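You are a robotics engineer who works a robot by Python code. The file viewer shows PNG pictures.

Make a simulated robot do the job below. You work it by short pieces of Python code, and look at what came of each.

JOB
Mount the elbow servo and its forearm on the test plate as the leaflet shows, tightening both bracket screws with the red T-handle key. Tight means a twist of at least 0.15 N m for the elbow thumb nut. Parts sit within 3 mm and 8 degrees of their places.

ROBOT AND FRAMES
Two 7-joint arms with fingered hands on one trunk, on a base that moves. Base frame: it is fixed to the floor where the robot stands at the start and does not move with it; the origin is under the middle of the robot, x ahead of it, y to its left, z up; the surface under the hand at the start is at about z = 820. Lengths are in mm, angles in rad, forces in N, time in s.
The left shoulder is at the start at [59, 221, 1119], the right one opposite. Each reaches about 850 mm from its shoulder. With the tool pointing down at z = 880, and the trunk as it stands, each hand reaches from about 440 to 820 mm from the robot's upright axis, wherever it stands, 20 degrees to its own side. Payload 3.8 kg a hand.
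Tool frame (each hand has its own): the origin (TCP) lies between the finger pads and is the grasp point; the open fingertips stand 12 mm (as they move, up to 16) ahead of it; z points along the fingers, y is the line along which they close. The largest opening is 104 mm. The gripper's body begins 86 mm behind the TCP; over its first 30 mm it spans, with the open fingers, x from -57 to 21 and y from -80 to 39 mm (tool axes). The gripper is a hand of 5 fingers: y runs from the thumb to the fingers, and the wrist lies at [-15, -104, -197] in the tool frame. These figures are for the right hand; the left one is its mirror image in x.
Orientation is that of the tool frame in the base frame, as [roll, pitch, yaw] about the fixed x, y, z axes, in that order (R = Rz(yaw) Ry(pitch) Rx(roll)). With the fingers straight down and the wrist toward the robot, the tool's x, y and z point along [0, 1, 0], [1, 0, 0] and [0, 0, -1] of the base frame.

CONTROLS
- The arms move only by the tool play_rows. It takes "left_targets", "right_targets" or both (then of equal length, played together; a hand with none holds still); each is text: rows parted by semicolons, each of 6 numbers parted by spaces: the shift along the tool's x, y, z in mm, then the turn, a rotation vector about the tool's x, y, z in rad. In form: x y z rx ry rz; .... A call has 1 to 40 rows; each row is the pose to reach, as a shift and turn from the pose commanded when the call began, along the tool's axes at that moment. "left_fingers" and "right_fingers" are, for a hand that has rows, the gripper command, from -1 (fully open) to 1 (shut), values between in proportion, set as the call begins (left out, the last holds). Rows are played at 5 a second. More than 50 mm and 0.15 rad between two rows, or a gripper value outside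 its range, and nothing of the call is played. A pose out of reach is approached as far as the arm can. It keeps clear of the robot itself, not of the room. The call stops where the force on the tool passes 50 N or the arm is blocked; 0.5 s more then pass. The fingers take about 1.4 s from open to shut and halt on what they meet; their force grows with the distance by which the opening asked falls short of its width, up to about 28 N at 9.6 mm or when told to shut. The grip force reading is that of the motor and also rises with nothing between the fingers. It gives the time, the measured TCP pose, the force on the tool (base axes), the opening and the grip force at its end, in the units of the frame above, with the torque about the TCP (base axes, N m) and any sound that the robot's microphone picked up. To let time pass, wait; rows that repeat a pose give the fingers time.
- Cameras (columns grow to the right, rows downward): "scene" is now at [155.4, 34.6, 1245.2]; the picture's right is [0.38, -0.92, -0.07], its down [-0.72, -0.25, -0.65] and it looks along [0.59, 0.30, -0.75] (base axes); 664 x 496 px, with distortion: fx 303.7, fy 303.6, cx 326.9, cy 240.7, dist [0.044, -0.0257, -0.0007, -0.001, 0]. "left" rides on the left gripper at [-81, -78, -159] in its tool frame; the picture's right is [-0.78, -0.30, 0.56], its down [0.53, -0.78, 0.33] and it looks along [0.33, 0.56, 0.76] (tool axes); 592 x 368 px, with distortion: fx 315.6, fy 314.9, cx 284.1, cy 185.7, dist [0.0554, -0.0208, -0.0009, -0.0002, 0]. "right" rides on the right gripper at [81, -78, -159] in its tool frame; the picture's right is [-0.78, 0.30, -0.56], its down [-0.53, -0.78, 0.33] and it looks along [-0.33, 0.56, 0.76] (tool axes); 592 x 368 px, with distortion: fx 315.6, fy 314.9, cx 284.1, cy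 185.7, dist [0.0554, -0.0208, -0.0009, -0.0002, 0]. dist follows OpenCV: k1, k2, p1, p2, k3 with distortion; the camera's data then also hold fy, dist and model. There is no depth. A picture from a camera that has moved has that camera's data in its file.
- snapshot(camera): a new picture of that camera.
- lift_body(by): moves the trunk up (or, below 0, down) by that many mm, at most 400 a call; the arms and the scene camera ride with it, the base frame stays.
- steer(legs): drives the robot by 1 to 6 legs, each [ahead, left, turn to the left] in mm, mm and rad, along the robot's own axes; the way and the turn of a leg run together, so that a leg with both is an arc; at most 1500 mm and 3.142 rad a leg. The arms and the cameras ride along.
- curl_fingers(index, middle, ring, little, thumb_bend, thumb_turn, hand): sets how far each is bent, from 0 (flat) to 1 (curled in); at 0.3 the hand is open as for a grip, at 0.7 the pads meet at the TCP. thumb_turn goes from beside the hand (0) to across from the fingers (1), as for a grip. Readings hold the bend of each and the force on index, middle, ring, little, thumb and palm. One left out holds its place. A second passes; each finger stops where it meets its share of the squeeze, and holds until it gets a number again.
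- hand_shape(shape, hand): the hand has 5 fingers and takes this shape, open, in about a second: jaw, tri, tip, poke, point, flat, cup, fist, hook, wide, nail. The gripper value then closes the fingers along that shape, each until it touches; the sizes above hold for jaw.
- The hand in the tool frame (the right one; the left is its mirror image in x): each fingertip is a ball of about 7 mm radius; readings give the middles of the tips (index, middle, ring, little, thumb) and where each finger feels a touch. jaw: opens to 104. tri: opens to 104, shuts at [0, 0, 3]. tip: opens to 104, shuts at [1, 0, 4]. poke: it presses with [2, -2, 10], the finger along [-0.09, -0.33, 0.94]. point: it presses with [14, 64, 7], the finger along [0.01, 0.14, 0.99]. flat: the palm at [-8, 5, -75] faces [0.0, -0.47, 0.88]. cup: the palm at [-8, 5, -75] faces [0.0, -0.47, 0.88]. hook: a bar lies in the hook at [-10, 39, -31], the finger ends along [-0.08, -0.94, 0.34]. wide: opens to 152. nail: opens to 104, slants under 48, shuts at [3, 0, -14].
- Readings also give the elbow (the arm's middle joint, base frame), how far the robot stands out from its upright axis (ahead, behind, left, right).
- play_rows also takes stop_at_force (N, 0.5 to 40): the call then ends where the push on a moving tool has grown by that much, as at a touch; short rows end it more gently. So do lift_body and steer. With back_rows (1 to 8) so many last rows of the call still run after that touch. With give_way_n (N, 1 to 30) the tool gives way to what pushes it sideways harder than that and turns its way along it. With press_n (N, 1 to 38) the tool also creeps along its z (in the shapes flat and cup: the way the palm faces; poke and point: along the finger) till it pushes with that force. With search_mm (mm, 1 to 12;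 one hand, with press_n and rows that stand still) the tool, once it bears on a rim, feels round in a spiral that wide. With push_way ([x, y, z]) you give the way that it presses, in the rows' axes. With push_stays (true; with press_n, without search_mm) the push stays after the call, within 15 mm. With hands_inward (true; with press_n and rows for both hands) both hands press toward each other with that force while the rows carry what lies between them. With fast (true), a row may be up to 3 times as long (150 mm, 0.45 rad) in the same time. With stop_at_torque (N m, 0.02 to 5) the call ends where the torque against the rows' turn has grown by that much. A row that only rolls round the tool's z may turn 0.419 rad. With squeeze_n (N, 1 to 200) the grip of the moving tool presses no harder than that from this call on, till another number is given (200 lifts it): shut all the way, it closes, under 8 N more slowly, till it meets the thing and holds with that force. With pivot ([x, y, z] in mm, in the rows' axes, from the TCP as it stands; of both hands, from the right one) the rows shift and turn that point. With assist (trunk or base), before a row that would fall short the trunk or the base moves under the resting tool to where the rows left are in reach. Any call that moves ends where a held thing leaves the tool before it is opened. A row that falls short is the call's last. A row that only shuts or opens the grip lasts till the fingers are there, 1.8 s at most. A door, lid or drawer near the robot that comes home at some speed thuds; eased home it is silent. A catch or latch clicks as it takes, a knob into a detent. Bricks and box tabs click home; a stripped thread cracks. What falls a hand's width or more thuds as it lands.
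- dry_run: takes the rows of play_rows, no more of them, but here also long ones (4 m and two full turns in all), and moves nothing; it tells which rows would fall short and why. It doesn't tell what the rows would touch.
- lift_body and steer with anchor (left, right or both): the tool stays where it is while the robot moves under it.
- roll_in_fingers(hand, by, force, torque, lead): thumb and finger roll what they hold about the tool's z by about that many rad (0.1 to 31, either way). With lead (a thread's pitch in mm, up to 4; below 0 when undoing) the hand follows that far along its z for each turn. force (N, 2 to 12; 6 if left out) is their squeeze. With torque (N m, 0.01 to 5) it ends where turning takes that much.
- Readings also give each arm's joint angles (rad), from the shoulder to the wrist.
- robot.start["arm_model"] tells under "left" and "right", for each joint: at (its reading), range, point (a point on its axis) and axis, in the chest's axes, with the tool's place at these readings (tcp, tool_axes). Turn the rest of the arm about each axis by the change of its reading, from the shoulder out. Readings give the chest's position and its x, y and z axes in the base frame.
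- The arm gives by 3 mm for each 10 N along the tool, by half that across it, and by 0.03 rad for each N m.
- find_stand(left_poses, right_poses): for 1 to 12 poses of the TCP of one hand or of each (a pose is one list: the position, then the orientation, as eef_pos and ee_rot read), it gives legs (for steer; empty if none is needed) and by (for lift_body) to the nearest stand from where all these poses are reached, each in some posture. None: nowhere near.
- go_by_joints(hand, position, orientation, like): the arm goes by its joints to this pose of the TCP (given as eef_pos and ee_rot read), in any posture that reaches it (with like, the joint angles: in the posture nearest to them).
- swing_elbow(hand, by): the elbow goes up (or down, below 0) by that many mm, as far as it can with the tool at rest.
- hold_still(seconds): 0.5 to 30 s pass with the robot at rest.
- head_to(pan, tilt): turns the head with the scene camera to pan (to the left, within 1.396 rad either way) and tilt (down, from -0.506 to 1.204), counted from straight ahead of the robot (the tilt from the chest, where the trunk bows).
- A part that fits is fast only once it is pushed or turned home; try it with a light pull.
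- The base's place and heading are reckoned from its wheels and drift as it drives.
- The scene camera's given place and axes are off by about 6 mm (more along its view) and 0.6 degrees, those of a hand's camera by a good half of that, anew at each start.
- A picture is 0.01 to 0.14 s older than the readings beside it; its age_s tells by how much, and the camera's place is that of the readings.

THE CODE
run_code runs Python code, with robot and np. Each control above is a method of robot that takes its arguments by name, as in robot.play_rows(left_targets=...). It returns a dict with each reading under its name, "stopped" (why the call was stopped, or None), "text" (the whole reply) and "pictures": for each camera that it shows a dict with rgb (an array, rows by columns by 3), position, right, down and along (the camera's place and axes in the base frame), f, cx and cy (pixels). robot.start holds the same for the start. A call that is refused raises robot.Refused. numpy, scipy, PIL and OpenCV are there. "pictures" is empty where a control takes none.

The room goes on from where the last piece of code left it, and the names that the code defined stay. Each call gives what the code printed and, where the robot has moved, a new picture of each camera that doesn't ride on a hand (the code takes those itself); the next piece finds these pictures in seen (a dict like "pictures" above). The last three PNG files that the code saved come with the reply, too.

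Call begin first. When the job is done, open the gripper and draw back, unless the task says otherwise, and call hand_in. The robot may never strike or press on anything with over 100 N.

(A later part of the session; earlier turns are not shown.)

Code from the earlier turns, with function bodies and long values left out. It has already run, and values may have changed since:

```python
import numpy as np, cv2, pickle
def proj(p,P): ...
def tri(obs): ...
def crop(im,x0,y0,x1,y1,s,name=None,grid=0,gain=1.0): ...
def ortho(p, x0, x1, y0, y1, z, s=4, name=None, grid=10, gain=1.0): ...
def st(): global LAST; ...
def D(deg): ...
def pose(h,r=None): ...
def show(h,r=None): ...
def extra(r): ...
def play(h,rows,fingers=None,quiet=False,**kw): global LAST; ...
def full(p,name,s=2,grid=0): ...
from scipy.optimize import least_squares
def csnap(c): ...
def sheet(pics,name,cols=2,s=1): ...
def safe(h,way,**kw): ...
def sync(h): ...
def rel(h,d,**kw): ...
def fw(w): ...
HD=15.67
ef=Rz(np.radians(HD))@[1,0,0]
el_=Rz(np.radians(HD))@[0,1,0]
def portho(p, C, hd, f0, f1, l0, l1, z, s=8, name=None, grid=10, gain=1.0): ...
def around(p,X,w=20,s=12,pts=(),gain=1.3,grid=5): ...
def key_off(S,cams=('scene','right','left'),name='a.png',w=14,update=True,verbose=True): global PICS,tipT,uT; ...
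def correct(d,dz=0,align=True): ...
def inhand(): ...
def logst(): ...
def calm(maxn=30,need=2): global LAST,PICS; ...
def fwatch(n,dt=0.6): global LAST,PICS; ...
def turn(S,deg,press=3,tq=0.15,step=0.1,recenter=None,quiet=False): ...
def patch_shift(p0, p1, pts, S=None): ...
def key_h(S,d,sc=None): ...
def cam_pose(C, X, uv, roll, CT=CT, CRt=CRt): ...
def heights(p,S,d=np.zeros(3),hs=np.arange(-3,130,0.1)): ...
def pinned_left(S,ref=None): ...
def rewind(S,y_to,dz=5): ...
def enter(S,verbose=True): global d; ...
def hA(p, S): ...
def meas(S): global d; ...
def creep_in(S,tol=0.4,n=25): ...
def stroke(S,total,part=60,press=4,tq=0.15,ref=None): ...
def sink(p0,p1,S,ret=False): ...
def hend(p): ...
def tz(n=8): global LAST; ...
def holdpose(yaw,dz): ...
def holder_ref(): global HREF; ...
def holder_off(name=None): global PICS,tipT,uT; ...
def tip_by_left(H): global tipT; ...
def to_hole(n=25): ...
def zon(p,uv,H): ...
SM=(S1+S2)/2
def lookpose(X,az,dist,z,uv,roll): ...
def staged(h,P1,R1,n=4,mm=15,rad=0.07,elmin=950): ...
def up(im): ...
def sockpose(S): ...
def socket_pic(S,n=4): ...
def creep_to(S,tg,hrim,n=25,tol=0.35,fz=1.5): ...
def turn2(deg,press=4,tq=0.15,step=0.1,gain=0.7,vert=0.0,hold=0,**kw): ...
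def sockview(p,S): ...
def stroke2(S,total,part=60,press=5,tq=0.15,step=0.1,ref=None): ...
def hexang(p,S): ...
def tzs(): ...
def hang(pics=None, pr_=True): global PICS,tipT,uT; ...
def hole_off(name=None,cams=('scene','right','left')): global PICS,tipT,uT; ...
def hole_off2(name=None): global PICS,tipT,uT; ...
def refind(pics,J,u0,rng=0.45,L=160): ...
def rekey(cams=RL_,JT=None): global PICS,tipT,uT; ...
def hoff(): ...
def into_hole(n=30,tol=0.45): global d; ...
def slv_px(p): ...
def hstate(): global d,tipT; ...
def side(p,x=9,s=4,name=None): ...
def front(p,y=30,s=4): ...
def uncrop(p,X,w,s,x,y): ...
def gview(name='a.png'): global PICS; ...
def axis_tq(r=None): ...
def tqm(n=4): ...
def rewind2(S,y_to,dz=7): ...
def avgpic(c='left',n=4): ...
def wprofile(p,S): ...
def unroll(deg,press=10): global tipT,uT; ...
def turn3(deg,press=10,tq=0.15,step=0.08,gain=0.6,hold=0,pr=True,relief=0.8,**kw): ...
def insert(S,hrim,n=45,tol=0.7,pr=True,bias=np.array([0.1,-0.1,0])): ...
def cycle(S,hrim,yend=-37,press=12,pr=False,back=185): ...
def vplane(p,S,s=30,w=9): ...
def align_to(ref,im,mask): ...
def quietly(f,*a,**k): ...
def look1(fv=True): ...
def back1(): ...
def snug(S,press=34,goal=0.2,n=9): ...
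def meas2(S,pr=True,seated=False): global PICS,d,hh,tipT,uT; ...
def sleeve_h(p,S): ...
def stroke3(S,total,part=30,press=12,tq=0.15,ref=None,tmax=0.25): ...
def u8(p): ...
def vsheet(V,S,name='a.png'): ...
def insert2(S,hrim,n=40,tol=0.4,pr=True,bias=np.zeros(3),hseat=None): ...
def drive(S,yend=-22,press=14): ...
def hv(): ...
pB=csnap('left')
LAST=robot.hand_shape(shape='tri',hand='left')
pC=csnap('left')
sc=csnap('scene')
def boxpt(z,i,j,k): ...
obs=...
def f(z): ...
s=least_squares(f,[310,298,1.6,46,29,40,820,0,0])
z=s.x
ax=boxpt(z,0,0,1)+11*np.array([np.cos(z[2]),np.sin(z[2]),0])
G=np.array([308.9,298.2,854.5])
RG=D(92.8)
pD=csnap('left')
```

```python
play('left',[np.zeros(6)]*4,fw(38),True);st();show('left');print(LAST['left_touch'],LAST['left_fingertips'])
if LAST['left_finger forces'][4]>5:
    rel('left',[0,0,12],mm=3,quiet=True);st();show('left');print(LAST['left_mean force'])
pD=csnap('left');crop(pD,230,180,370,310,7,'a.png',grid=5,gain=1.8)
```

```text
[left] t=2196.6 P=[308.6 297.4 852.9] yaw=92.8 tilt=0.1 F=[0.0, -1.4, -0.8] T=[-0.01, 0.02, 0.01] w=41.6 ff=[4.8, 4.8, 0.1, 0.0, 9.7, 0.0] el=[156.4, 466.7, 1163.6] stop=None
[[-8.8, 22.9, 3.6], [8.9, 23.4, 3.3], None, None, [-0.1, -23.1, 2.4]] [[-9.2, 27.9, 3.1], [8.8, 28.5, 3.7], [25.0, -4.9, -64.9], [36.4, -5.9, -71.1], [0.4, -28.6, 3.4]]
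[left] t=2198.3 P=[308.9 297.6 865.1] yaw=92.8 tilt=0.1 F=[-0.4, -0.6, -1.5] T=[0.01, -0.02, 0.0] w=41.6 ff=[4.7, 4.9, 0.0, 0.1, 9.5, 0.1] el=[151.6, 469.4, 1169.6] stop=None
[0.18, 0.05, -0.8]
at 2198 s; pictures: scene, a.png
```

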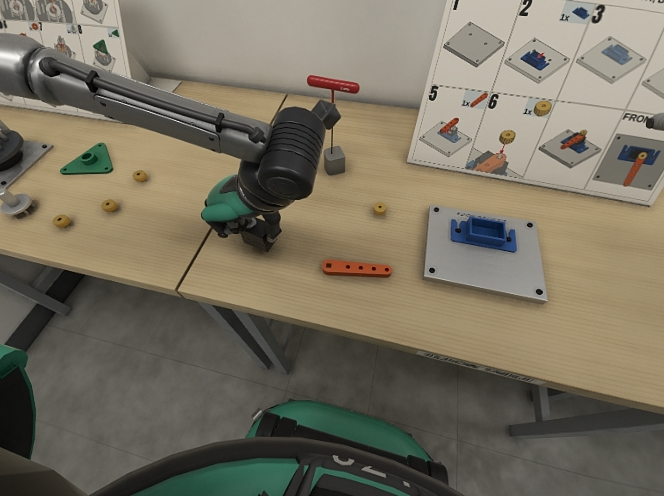

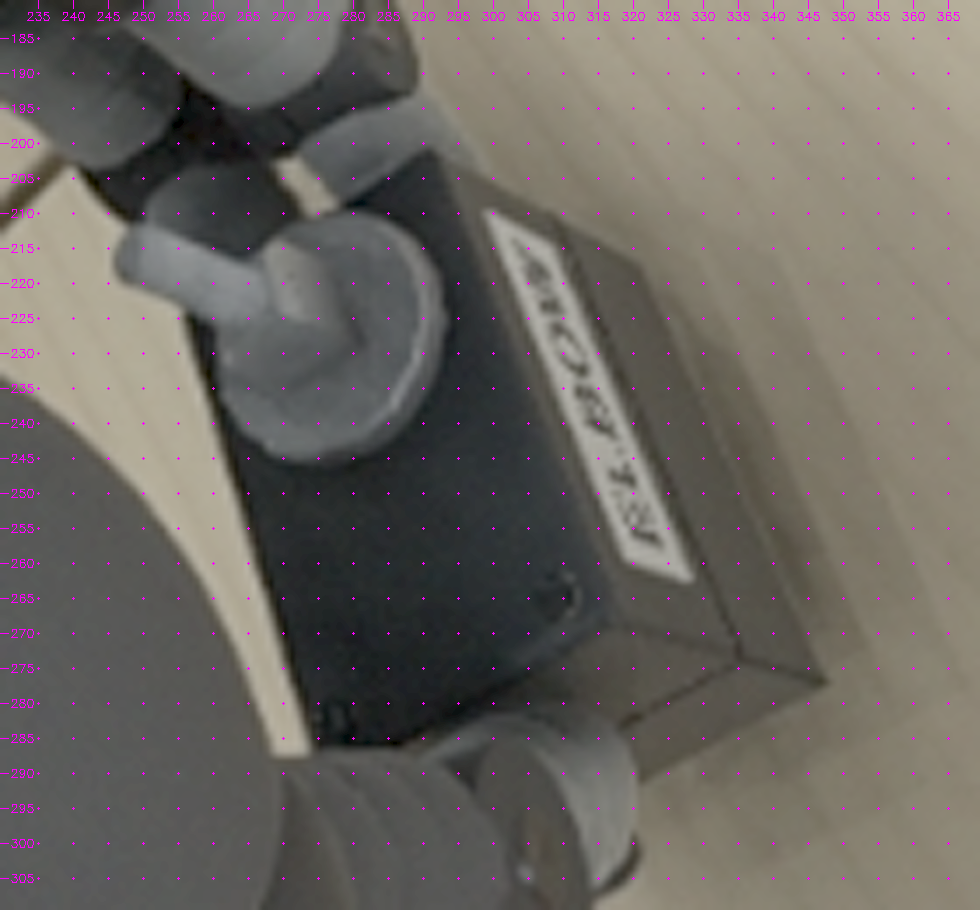

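```python
sync('right');safe('right',[((480,-260,980),D(40))],mm=20,quiet=True);LAST=robot.hand_shape(shape='fist',hand='right');sync('right');show('right')
rel('left',[0,0,60],mm=10,quiet=True)
print(staged('left',np.array([400,150,925.]),D(10),n=2,mm=15,rad=0.07,elmin=950))
print(staged('left',np.array([494,-14,925.]),D(HD-90),n=2,mm=15,rad=0.07,elmin=950))
LAST=robot.head_to(pan=-0.25,tilt=0.8);st();show('left')
pD=csnap('left');full(pD,'a.png')
```

```text
[right] t=2201.7 P=[ 477.5 -261.1  979.7] yaw=40.2 tilt=0.3 F=[-0.1, 0.0, -1.6] T=[0.02, -0.01, 0.01] w=0.0 ff=[0.0, 0.1, 0.0, 0.0, 0.0, 0.0] el=[114.7, -488.9, 1193.2] stop=None
   [356.7, 223.4, 925.7] el [169.1, 445.5, 1218.0] [2.046, 0.688, -1.96, 2.334, 1.133, -1.677, 2.262] None
   [399.3, 149.7, 926.1] el [181.5, 441.0, 1213.8] [2.014, 0.649, -1.93, 2.272, 0.97, -1.292, 1.67] None
True
   [446.5, 67.8, 924.5] el [208.8, 413.5, 1202.2] [1.944, 0.522, -1.874, 1.991, 1.203, -0.826, 0.834] None
   [494.4, -13.6, 925.2] el [258.5, 334.1, 1160.7] [1.773, 0.202, -1.723, 1.414, 1.95, -0.853, -0.496] None
True
[left] t=2221.9 P=[494.4 -13.9 925.4] yaw=-74.5 tilt=0.3 F=[-0.4, 0.9, -1.1] T=[0.0, 0.02, -0.01] w=41.5 ff=[4.8, 4.7, 0.0, 0.1, 9.3, 0.0] el=[258.5, 334.1, 1160.7] stop=None
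at 2222 s; pictures: scene, a.png
```

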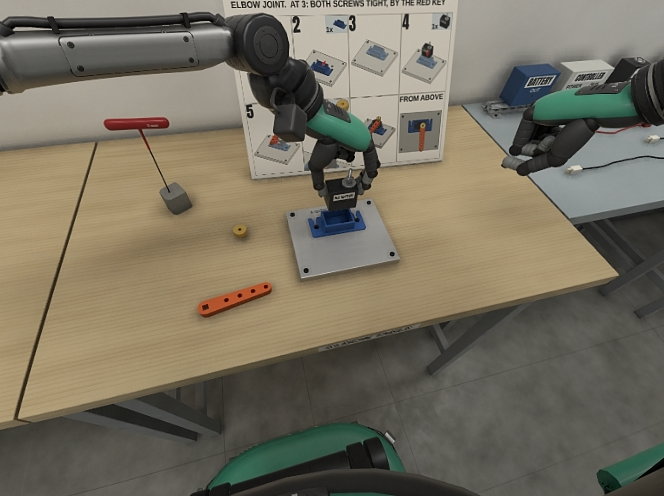

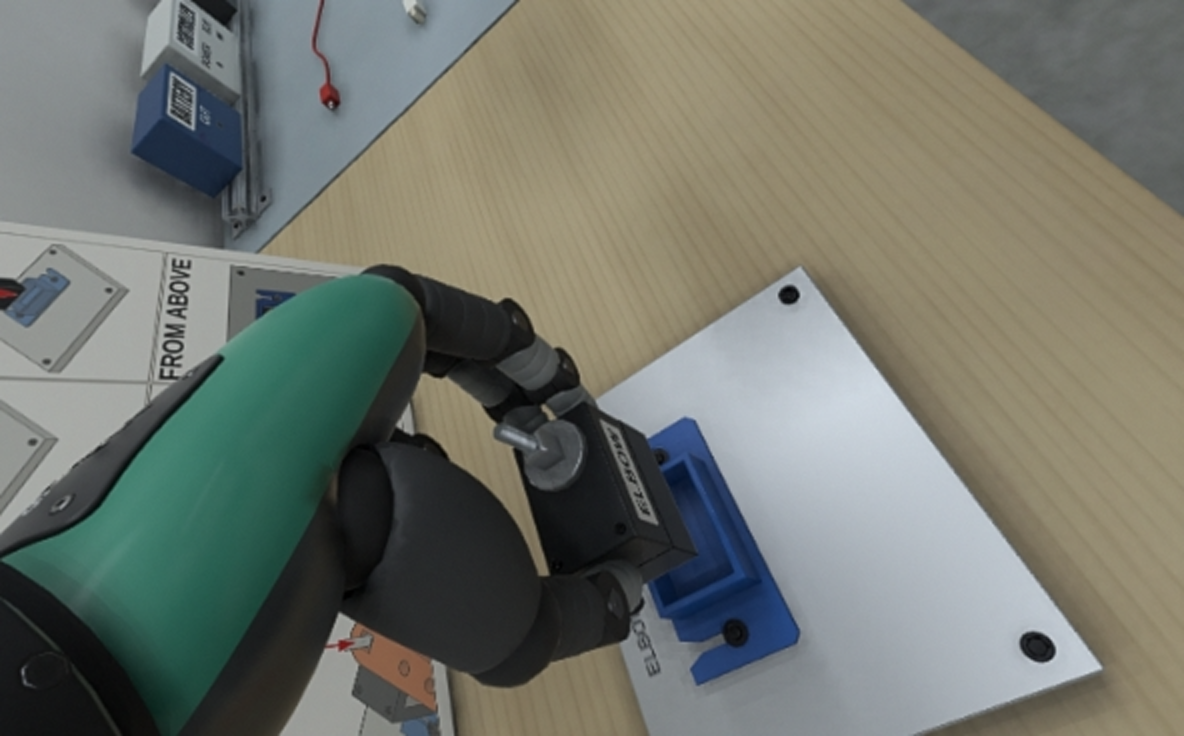

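```python
safe('left',[((494,-14.4,895),D(HD-90))],mm=5,quiet=True,stop_at_force=3);st();show('left')
pD=u8(avgpic('left',3));sc=u8(avgpic('scene',3));P,R=pose('left')
a=crop(pD,270,190,400,320,7,grid=5,gain=1.8);b=around(sc,[494,-14,865],40,11,gain=1.6);sheet([a,b],'a.png',2)
zb=P[2]-33
sheet([portho(pD,SM,HD,-30,30,-40,40,z,s=10,gain=1.8,grid=5) for z in (855.5,zb)],'b.png',2)
```

```text
[left] t=2224.2 P=[493.  -14.5 892.9] yaw=-74.2 tilt=0.1 F=[-0.4, 0.4, -1.0] T=[-0.01, -0.05, 0.0] w=41.5 ff=[4.6, 5.0, 0.0, 0.0, 9.6, 0.0] el=[263.5, 336.3, 1143.0] stop=None
at 2224 s; pictures: scene, a.png, b.png
```

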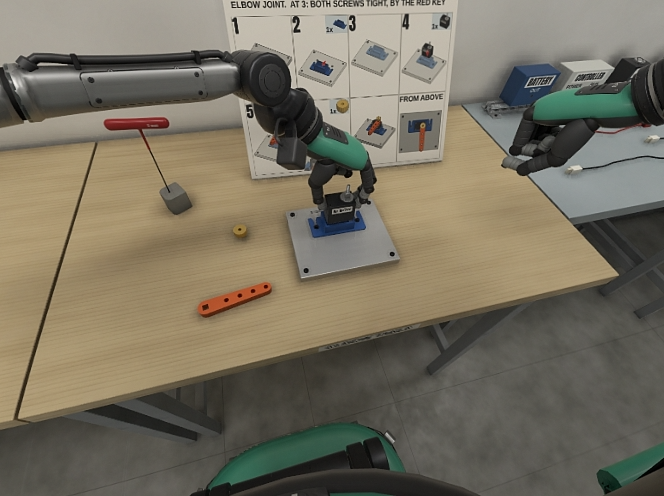

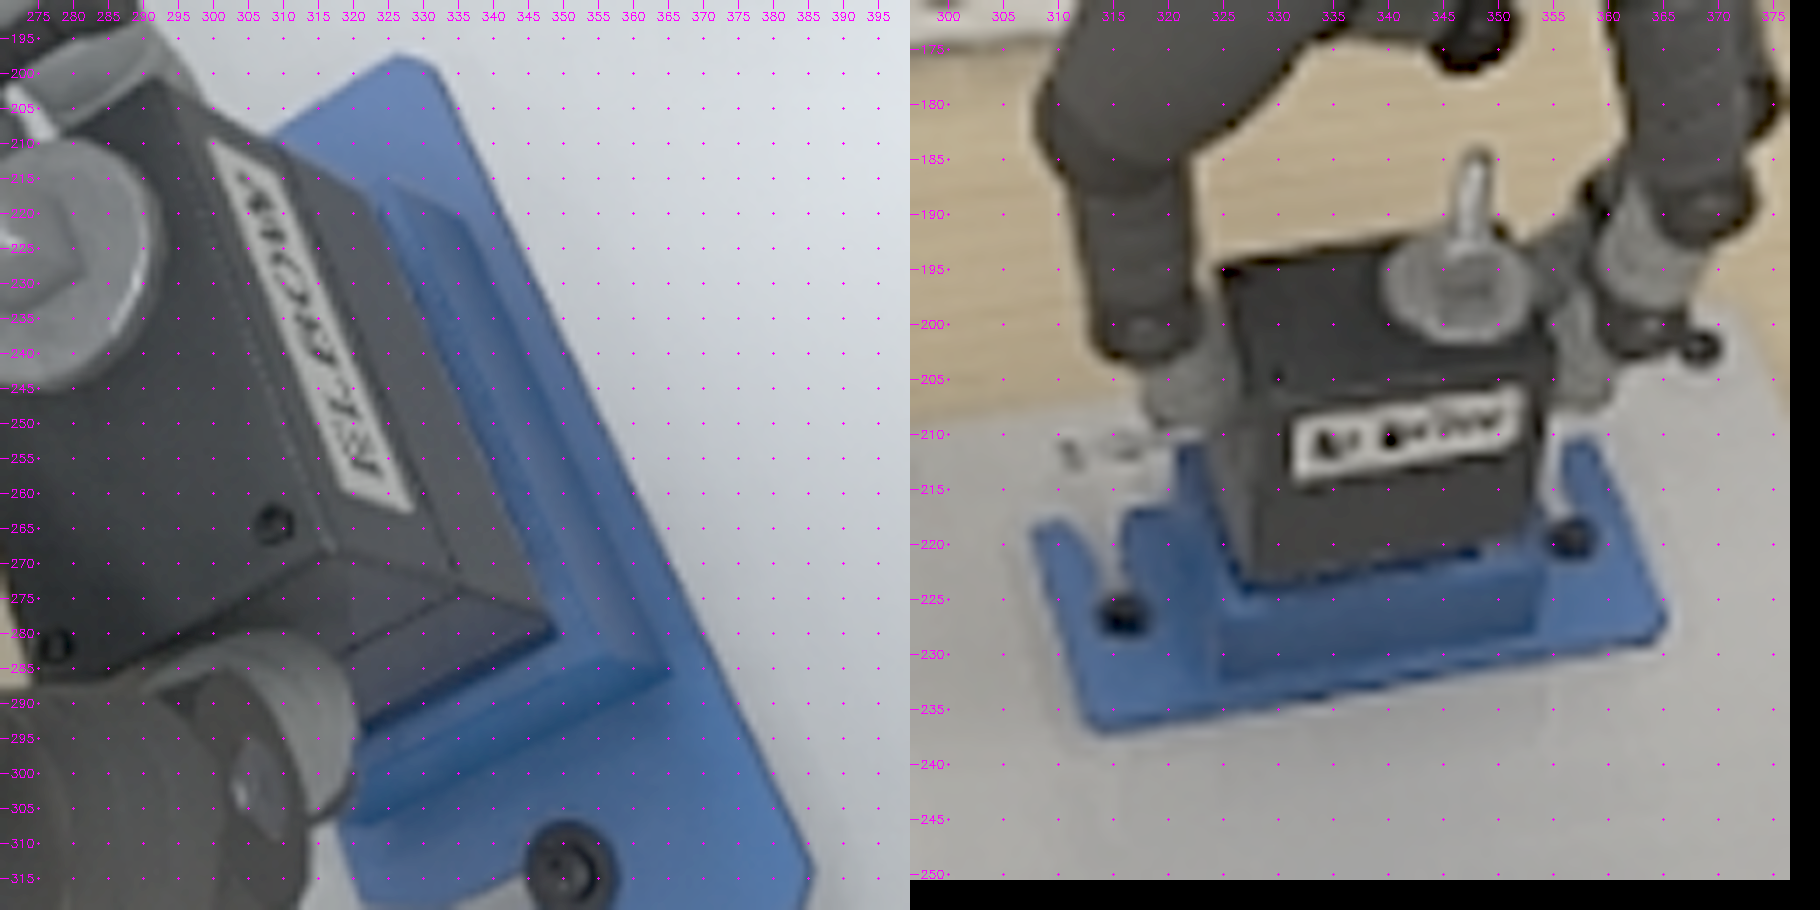

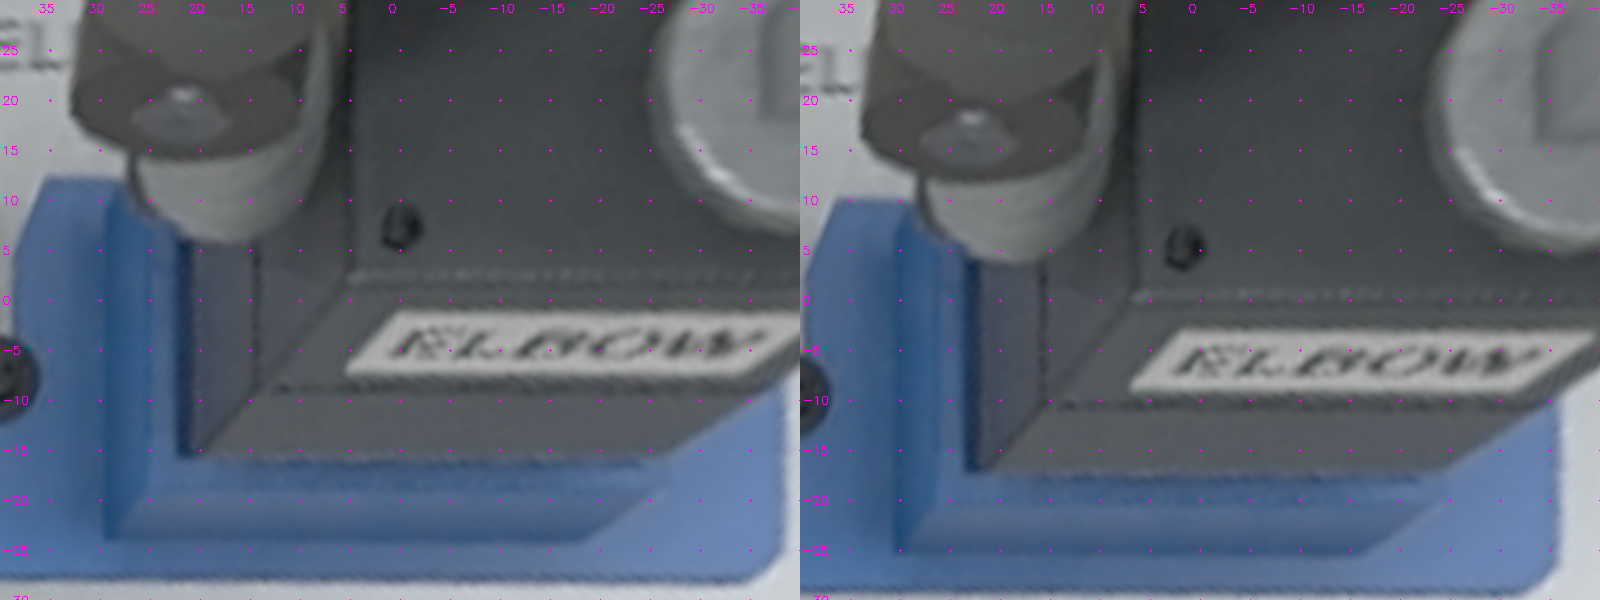

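```python
rel('left',1.1*ef+[0,0,-1.5],mm=1.5,quiet=True,g=0);st();show('left')
def sv(name='b.png'):
    pD=u8(avgpic('left',3));P,R=pose('left');zb=P[2]-33
    sheet([portho(pD,SM,HD,-30,15,-40,40,z,s=10,gain=1.8,grid=5) for z in (855.5,zb)],name,2);print(zb)
sv()
```

```text
[left] t=2225.4 P=[494.4 -14.7 892.4] yaw=-74.2 tilt=0.1 F=[-0.8, -0.1, -0.4] T=[-0.03, 0.0, 0.03] w=41.5 ff=[4.6, 5.1, 0.0, 0.1, 9.7, 0.1] el=[266.0, 331.3, 1144.8] stop=None
859.4
at 2225 s; pictures: scene, b.png
```

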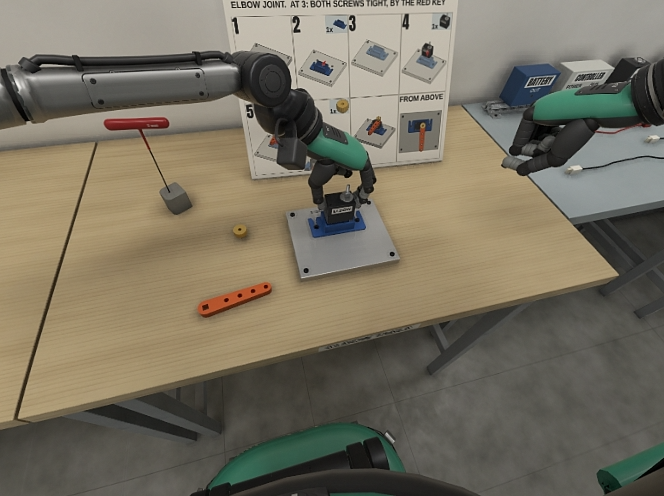

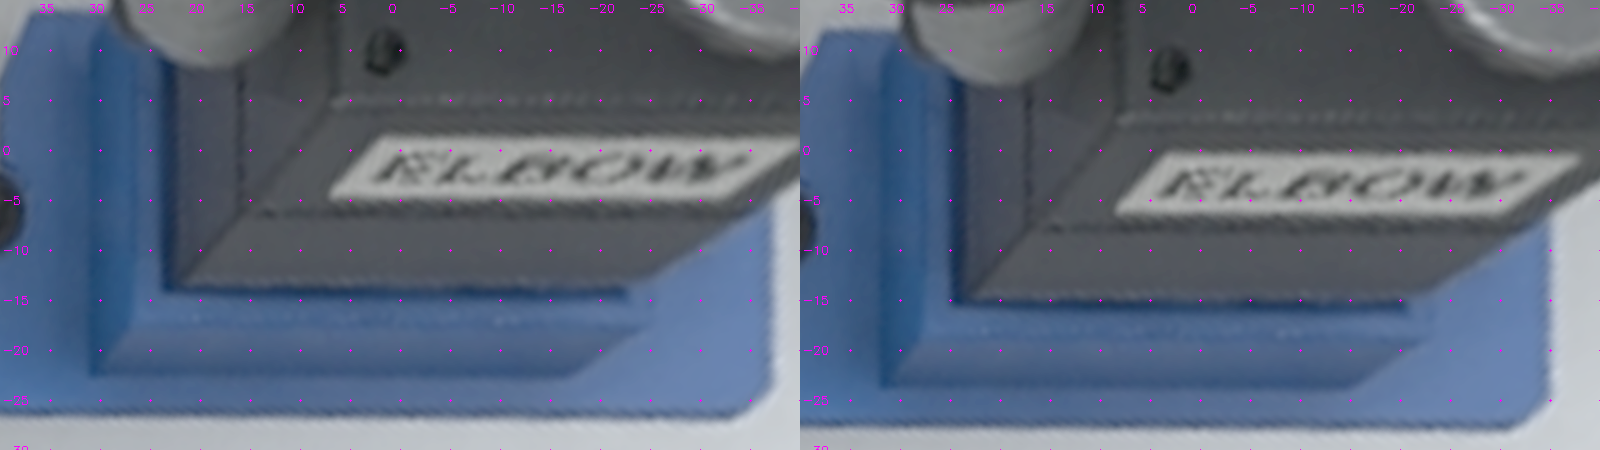

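```python
rel('left',0.4*ef+[0,0,-9],mm=1.2,quiet=True,g=0,stop_at_force=3);show('left');st();show('left');print(LAST['left_mean force']);sv()
```

```text
[left] t=2227.3 P=[494.9 -14.4 884.5] yaw=-74.2 tilt=0.1 F=[0.5, -0.1, -0.4] T=[-0.01, -0.03, 0.0] w=41.5 ff=[4.7, 5.0, 0.0, 0.0, 9.8, 0.1] el=[261.8, 329.6, 1137.7] stop=None
[left] t=2227.8 P=[494.9 -14.4 884.5] yaw=-74.2 tilt=0.1 F=[-0.2, 0.5, -0.5] T=[0.01, -0.01, -0.01] w=41.5 ff=[4.4, 5.0, 0.0, 0.0, 9.8, 0.0] el=[261.8, 329.6, 1137.7] stop=None
[0.51, 0.57, -0.36]
851.5
at 2228 s; pictures: scene, b.png
```

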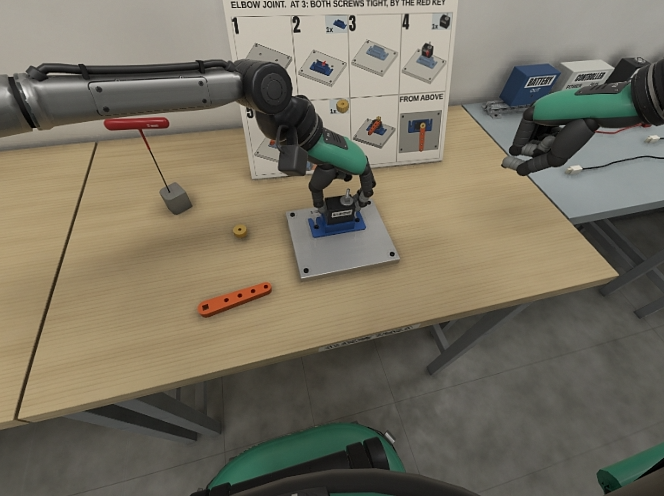

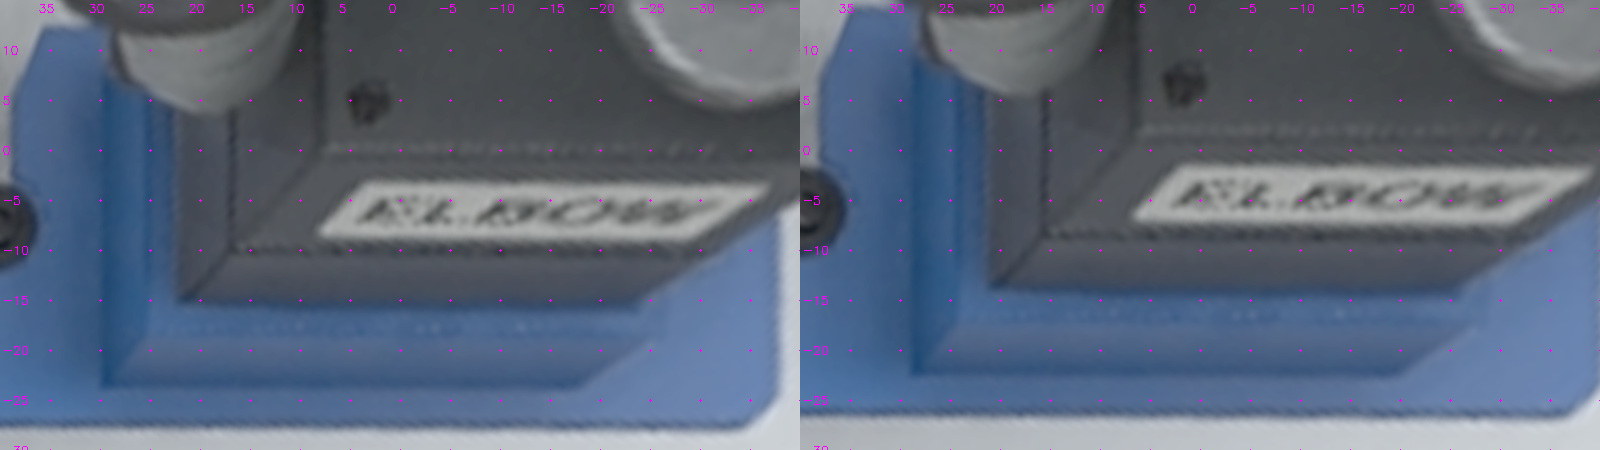

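```python
rel('left',[0,0,-20],mm=1.5,quiet=True,g=0,stop_at_force=4);show('left');extra(LAST);st();show('left');print(LAST['left_mean force'],LAST['left_touch'])
pD=u8(avgpic('left',2));sc=u8(avgpic('scene',2))
a=crop(pD,250,180,380,310,7,grid=5,gain=1.8);b=around(sc,[494,-14,865],40,11,gain=1.6);sheet([a,b],'a.png',2)
```

```text
[left] t=2230.9 P=[494.6 -14.3 869.8] yaw=-74.4 tilt=0.1 F=[0.3, 1.7, -0.2] T=[0.01, 0.02, 0.02] w=41.8 ff=[5.0, 4.4, 0.0, 0.0, 10.3, 0.0] el=[264.9, 324.1, 1134.0] stop=stopped in row 13 (left hand): the force on the tool changed by as much as was asked; the commanded pose now lies on the row's line, as far along as the tool got
   > left_touch: [[-9.2, 21.9, 4.3], [9.4, 22.2, 3.6], -, -, [0.1, -24.3, 3.0]]
   > left joints allow a turn about the tool's z of: [1.047, -0.349]
   > heard: snap
   > stopped in row 13 (left hand): the force on the tool changed by as much as was asked; the commanded pose now lies on the row's line, as far along as the tool got
[left] t=2231.4 P=[494.5 -14.3 869.7] yaw=-74.2 tilt=0.1 F=[2.1, 0.8, 0.9] T=[-0.01, -0.01, 0.0] w=41.4 ff=[5.0, 4.6, 0.0, 0.0, 10.0, 0.1] el=[264.2, 325.8, 1132.6] stop=None
[1.35, 1.07, 0.22] [[-8.1, 22.1, 3.5], [8.6, 21.8, 4.0], None, None, [0.0, -24.2, 2.9]]
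at 2231 s; pictures: scene, a.png
```

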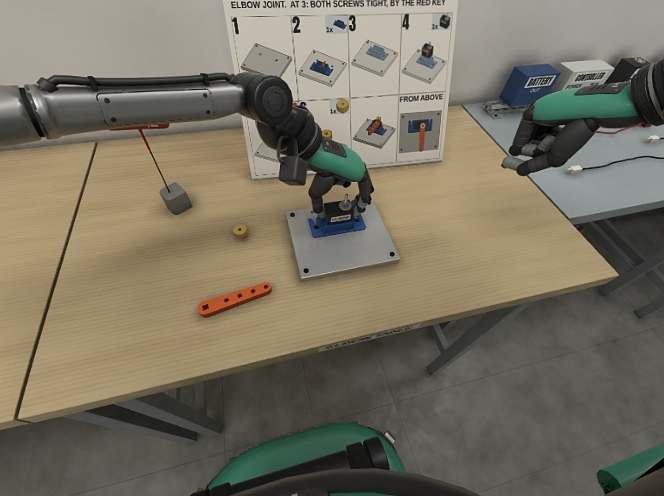

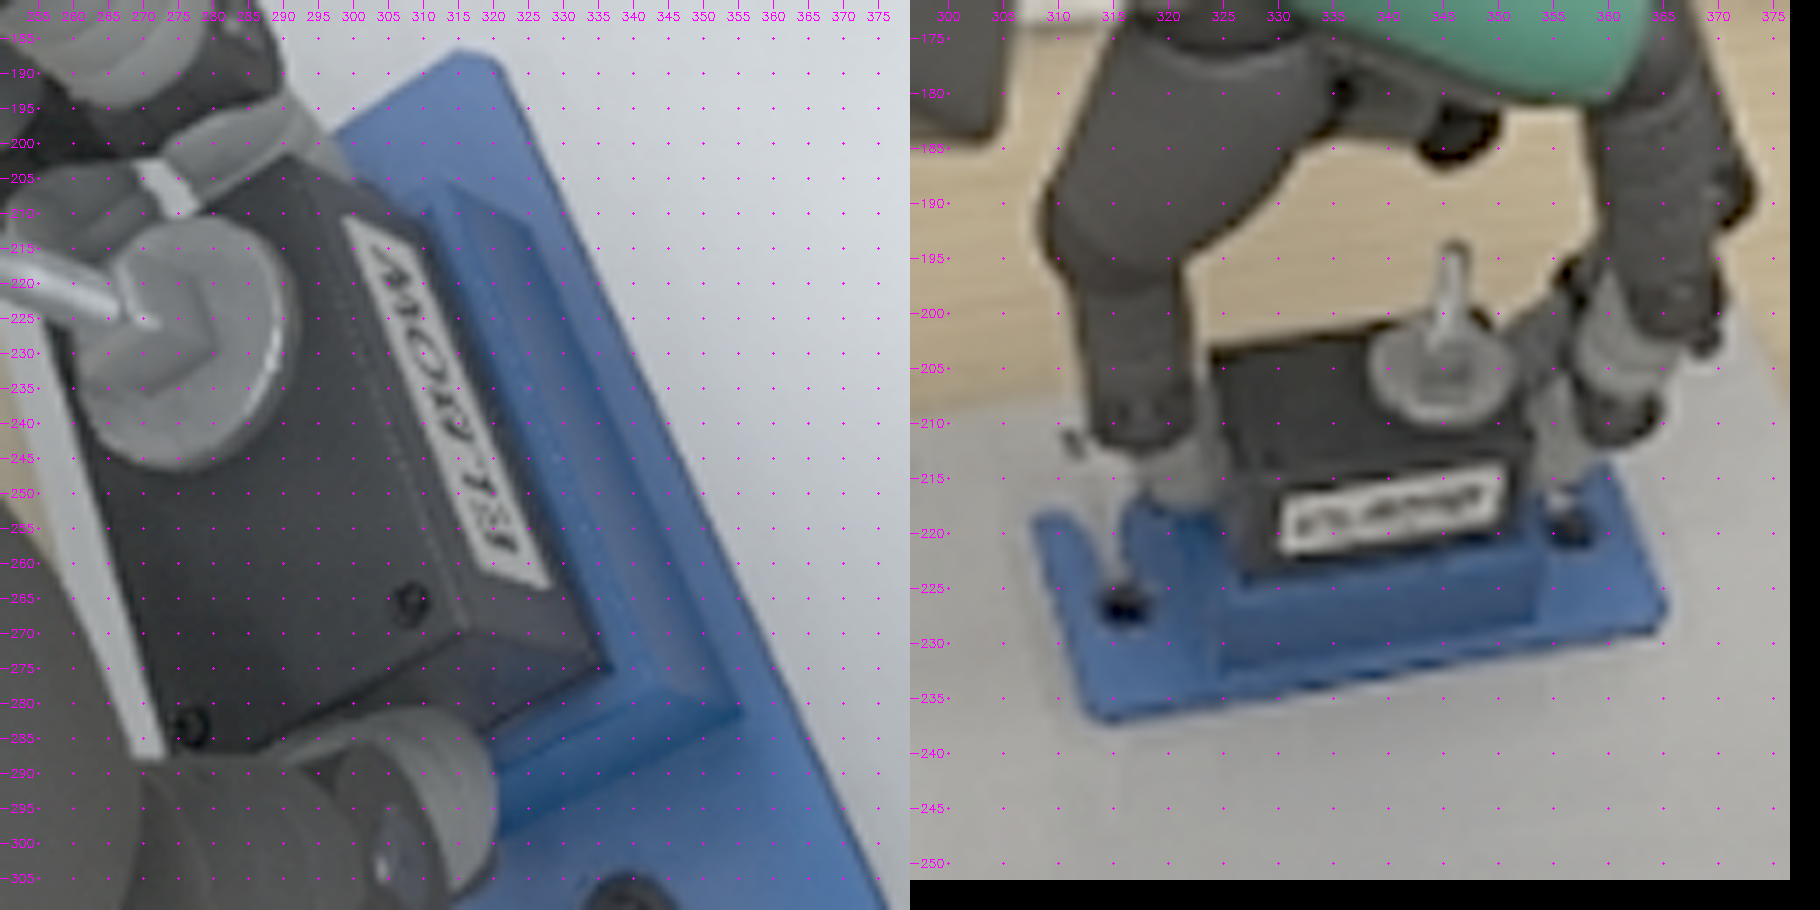

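```python
sync('left');rel('left',[0,0,-5],mm=0.8,quiet=True,g=0,stop_at_force=7);st();show('left');print(LAST['left_mean force'],LAST['left_touch'],[l for l in LAST['text'].split('\n') if 'heard' in l])
sync('left');r=rel('left',[0,0,8],mm=0.7,quiet=True,g=0,stop_at_force=9);show('left');extra(r);st();show('left');print(LAST['left_mean force'],LAST['left_touch'])
pD2=u8(avgpic('left',2));sheet([crop(pD,250,180,380,310,6,grid=5,gain=1.8),crop(pD2,250,180,380,310,6,grid=5,gain=1.8)],'a.png',2)
```

```text
[left] t=2234.0 P=[494.3 -14.1 869.5] yaw=-74.2 tilt=0.1 F=[2.3, 0.4, 0.4] T=[0.03, -0.01, 0.01] w=41.3 ff=[5.3, 5.0, 0.0, 0.0, 10.1, 0.1] el=[264.7, 330.7, 1132.7] stop=None
[1.54, 0.45, 2.08] [[-9.2, 23.1, 4.2], [9.2, 23.1, 3.9], None, None, [0.4, -23.0, 2.2]] []
[left] t=2236.8 P=[494.8 -14.1 873.9] yaw=-74.2 tilt=0.2 F=[-1.0, -0.6, -0.6] T=[0.0, -0.01, -0.01] w=41.3 ff=[2.1, 2.3, 0.1, 0.0, 4.3, 0.0] el=[263.6, 329.8, 1133.7] stop=stopped in row 11 (left hand): the force on the tool changed by as much as was asked; the commanded pose now lies on the row's line, as far along as the tool got
   > left_touch: [[-7.4, 22.1, 4.3], [8.3, 22.9, 3.7], -, -, [-0.5, -23.1, 3.1]]
   > left joints allow a turn about the tool's z of: [1.047, -0.349]
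   > heard: pop
   > stopped in row 11 (left hand): the force on the tool changed by as much as was asked; the commanded pose now lies on the row's line, as far along as the tool got
[left] t=2237.3 P=[494.6 -13.9 873.7] yaw=-74.2 tilt=0.1 F=[0.3, -0.4, -0.7] T=[0.02, -0.02, -0.01] w=40.7 ff=[4.7, 4.3, 0.0, 0.0, 9.4, 0.1] el=[263.6, 329.8, 1133.7] stop=None
[0.41, 0.11, -1.03] [[-9.1, 22.4, 3.9], [8.3, 23.0, 3.7], None, None, [-0.8, -22.8, 3.1]]
at 2237 s; pictures: scene, a.png
```

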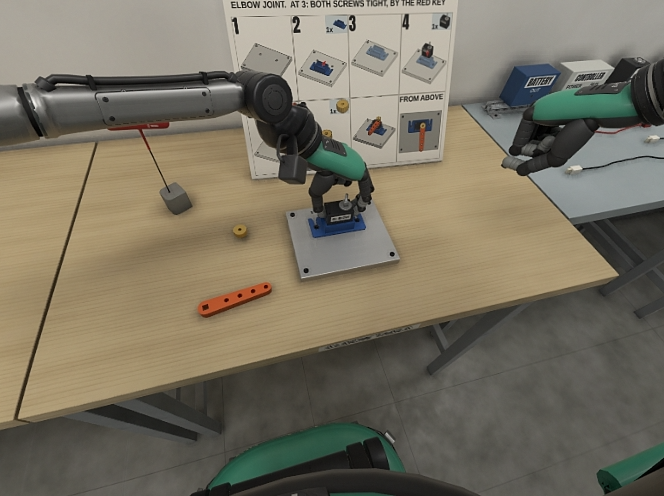

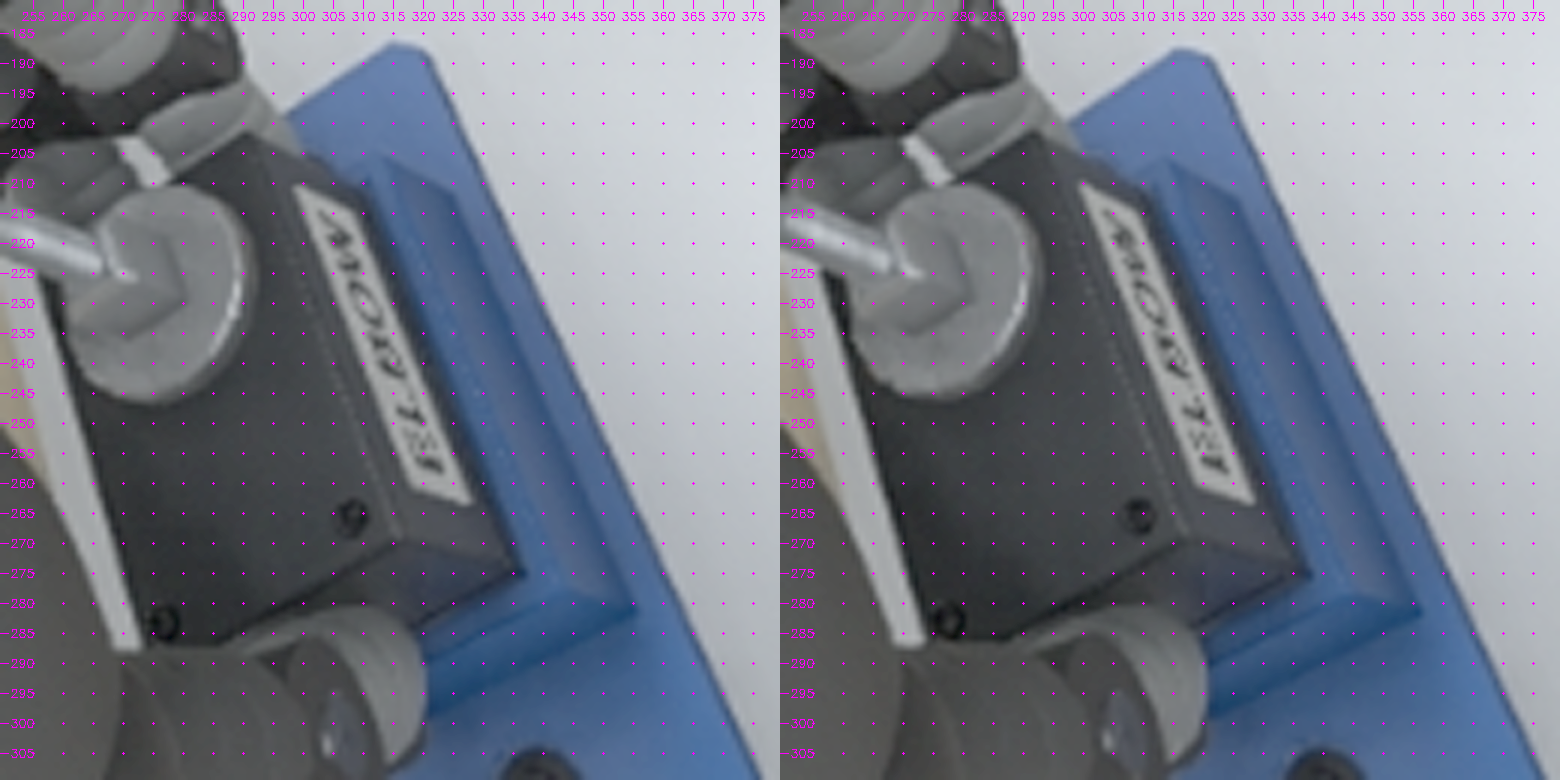

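```python
sync('left');r=rel('left',[0,0,-9],mm=0.8,quiet=True,g=0,stop_at_force=6);show('left');extra(r);st();show('left');print(LAST['left_mean force'],LAST['left_touch'])
pD2=u8(avgpic('left',2));sheet([crop(pD,250,180,380,310,6,grid=5,gain=1.8),crop(pD2,250,180,380,310,6,grid=5,gain=1.8)],'a.png',2)
```

```text
[left] t=2239.6 P=[494.  -14.1 869.8] yaw=-74.2 tilt=0.1 F=[-0.2, 1.3, 0.0] T=[0.03, 0.0, 0.02] w=40.5 ff=[4.1, 4.0, 0.0, 0.0, 8.6, 0.2] el=[265.6, 329.2, 1135.1] stop=stopped in row 9 (left hand): the force on the tool changed by as much as was asked; the commanded pose now lies on the row's line, as far along as the tool got
   > left_touch: [[-8.2, 22.4, 3.6], [8.4, 21.3, 4.6], -, -, [-0.1, -24.4, 2.6]]
   > left joints allow a turn about the tool's z of: [1.047, -0.349]
   > heard: snap
   > stopped in row 9 (left hand): the force on the tool changed by as much as was asked; the commanded pose now lies on the row's line, as far along as the tool got
[left] t=2240.1 P=[494.1 -14.1 869.8] yaw=-74.2 tilt=0.1 F=[0.3, 1.3, 0.3] T=[0.0, -0.01, 0.0] w=40.5 ff=[3.9, 3.9, 0.0, 0.1, 8.5, 0.0] el=[265.6, 329.2, 1135.1] stop=None
[0.24, 1.41, 0.46] [[-8.0, 21.7, 3.2], [9.0, 22.3, 4.2], None, None, [0.0, -23.9, 2.6]]
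at 2240 s; pictures: scene, a.png
```

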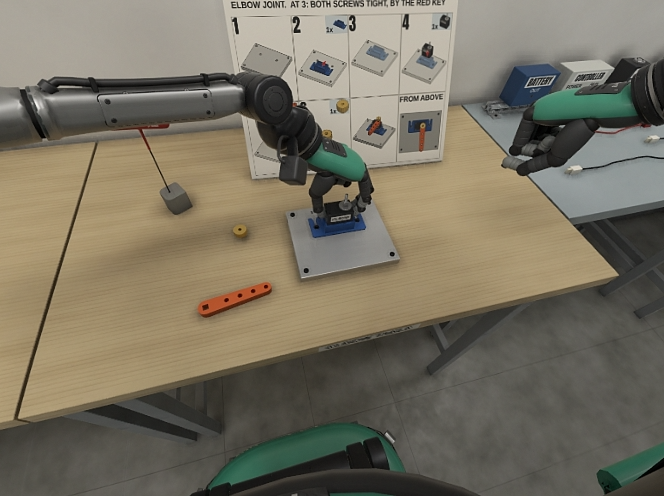

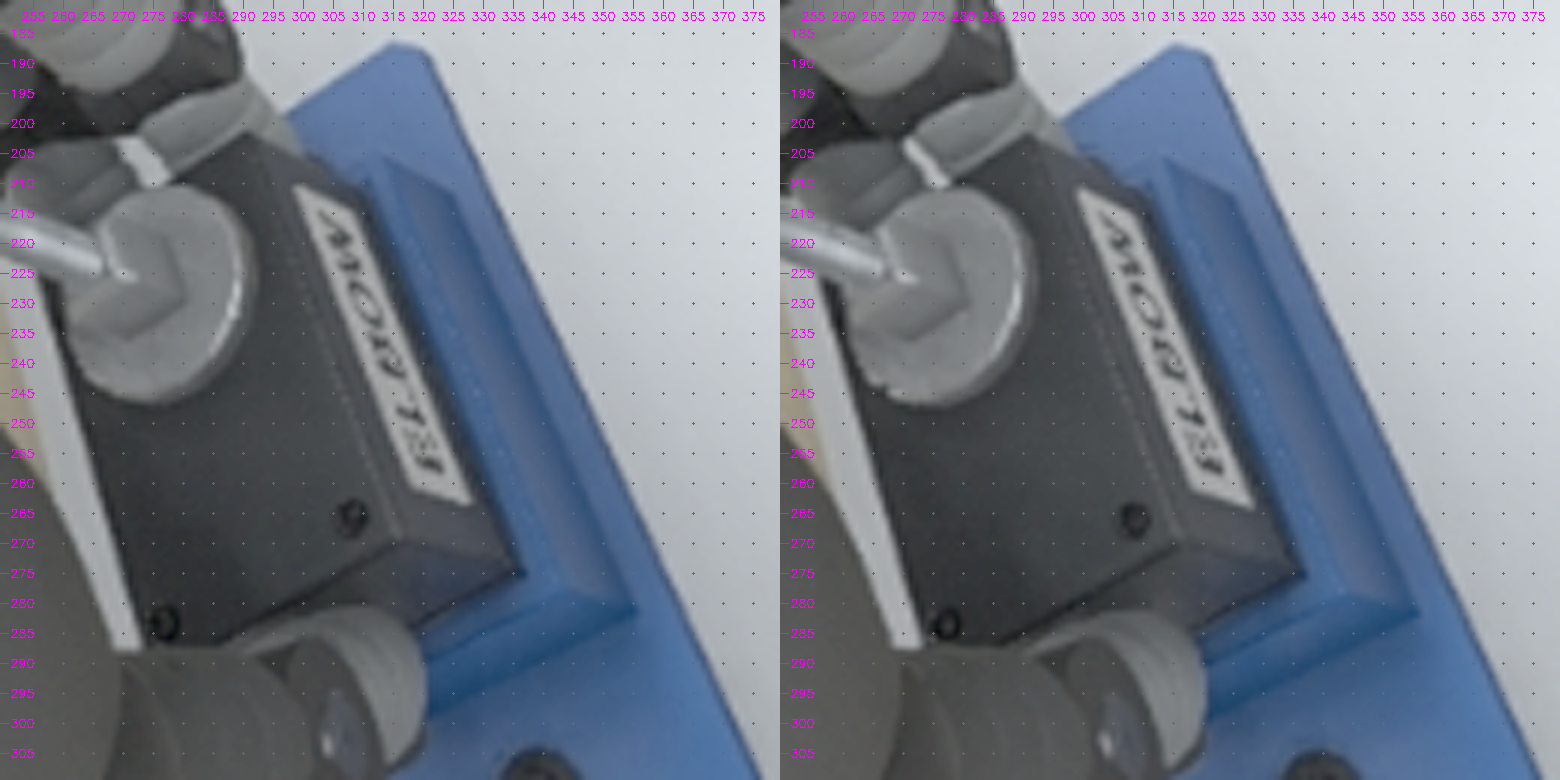

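```python
def heard(r=None): return [l for l in (r or LAST)['text'].split('\n') if 'heard' in l]
sync('left');play('left',[np.zeros(6)]*3,fw(54),True);print(heard());play('left',[np.zeros(6)]*2,fw(70),True);show('left');print(heard())
pS0=u8(avgpic('left',3))
rel('left',[0,0,60],mm=8,quiet=True,stop_at_force=4);show('left');print(heard());st()
pS1_=u8(avgpic('left',3));sc=u8(avgpic('scene',3));full(pS1_,'a.png')
SH=SM-11*el_;SH[2]=877;print(SH)
sheet([portho(p,SM,HD,-25,25,-35,35,878.5,s=10,gain=1.5,grid=5) for p in (pS0,pS1_)],'b.png',2)
```

```text
[]
[left] t=2242.9 P=[496.1 -16.  870.1] yaw=-74.2 tilt=0.1 F=[-0.5, 0.3, -1.9] T=[0.02, -0.02, -0.01] w=69.8 ff=[0.0, 0.0, 0.1, 0.0, 0.0, 0.1] el=[265.6, 329.2, 1135.1] stop=None
[]
[left] t=2245.8 P=[496.  -14.6 930.5] yaw=-74.2 tilt=0.1 F=[-0.2, -0.6, 0.2] T=[0.02, -0.01, -0.01] w=69.8 ff=[0.0, 0.0, 0.0, 0.0, 0.0, 0.1] el=[264.1, 334.7, 1160.7] stop=None
[]
[496.993 -24.972 877.   ]
at 2246 s; pictures: scene, a.png, b.png
```

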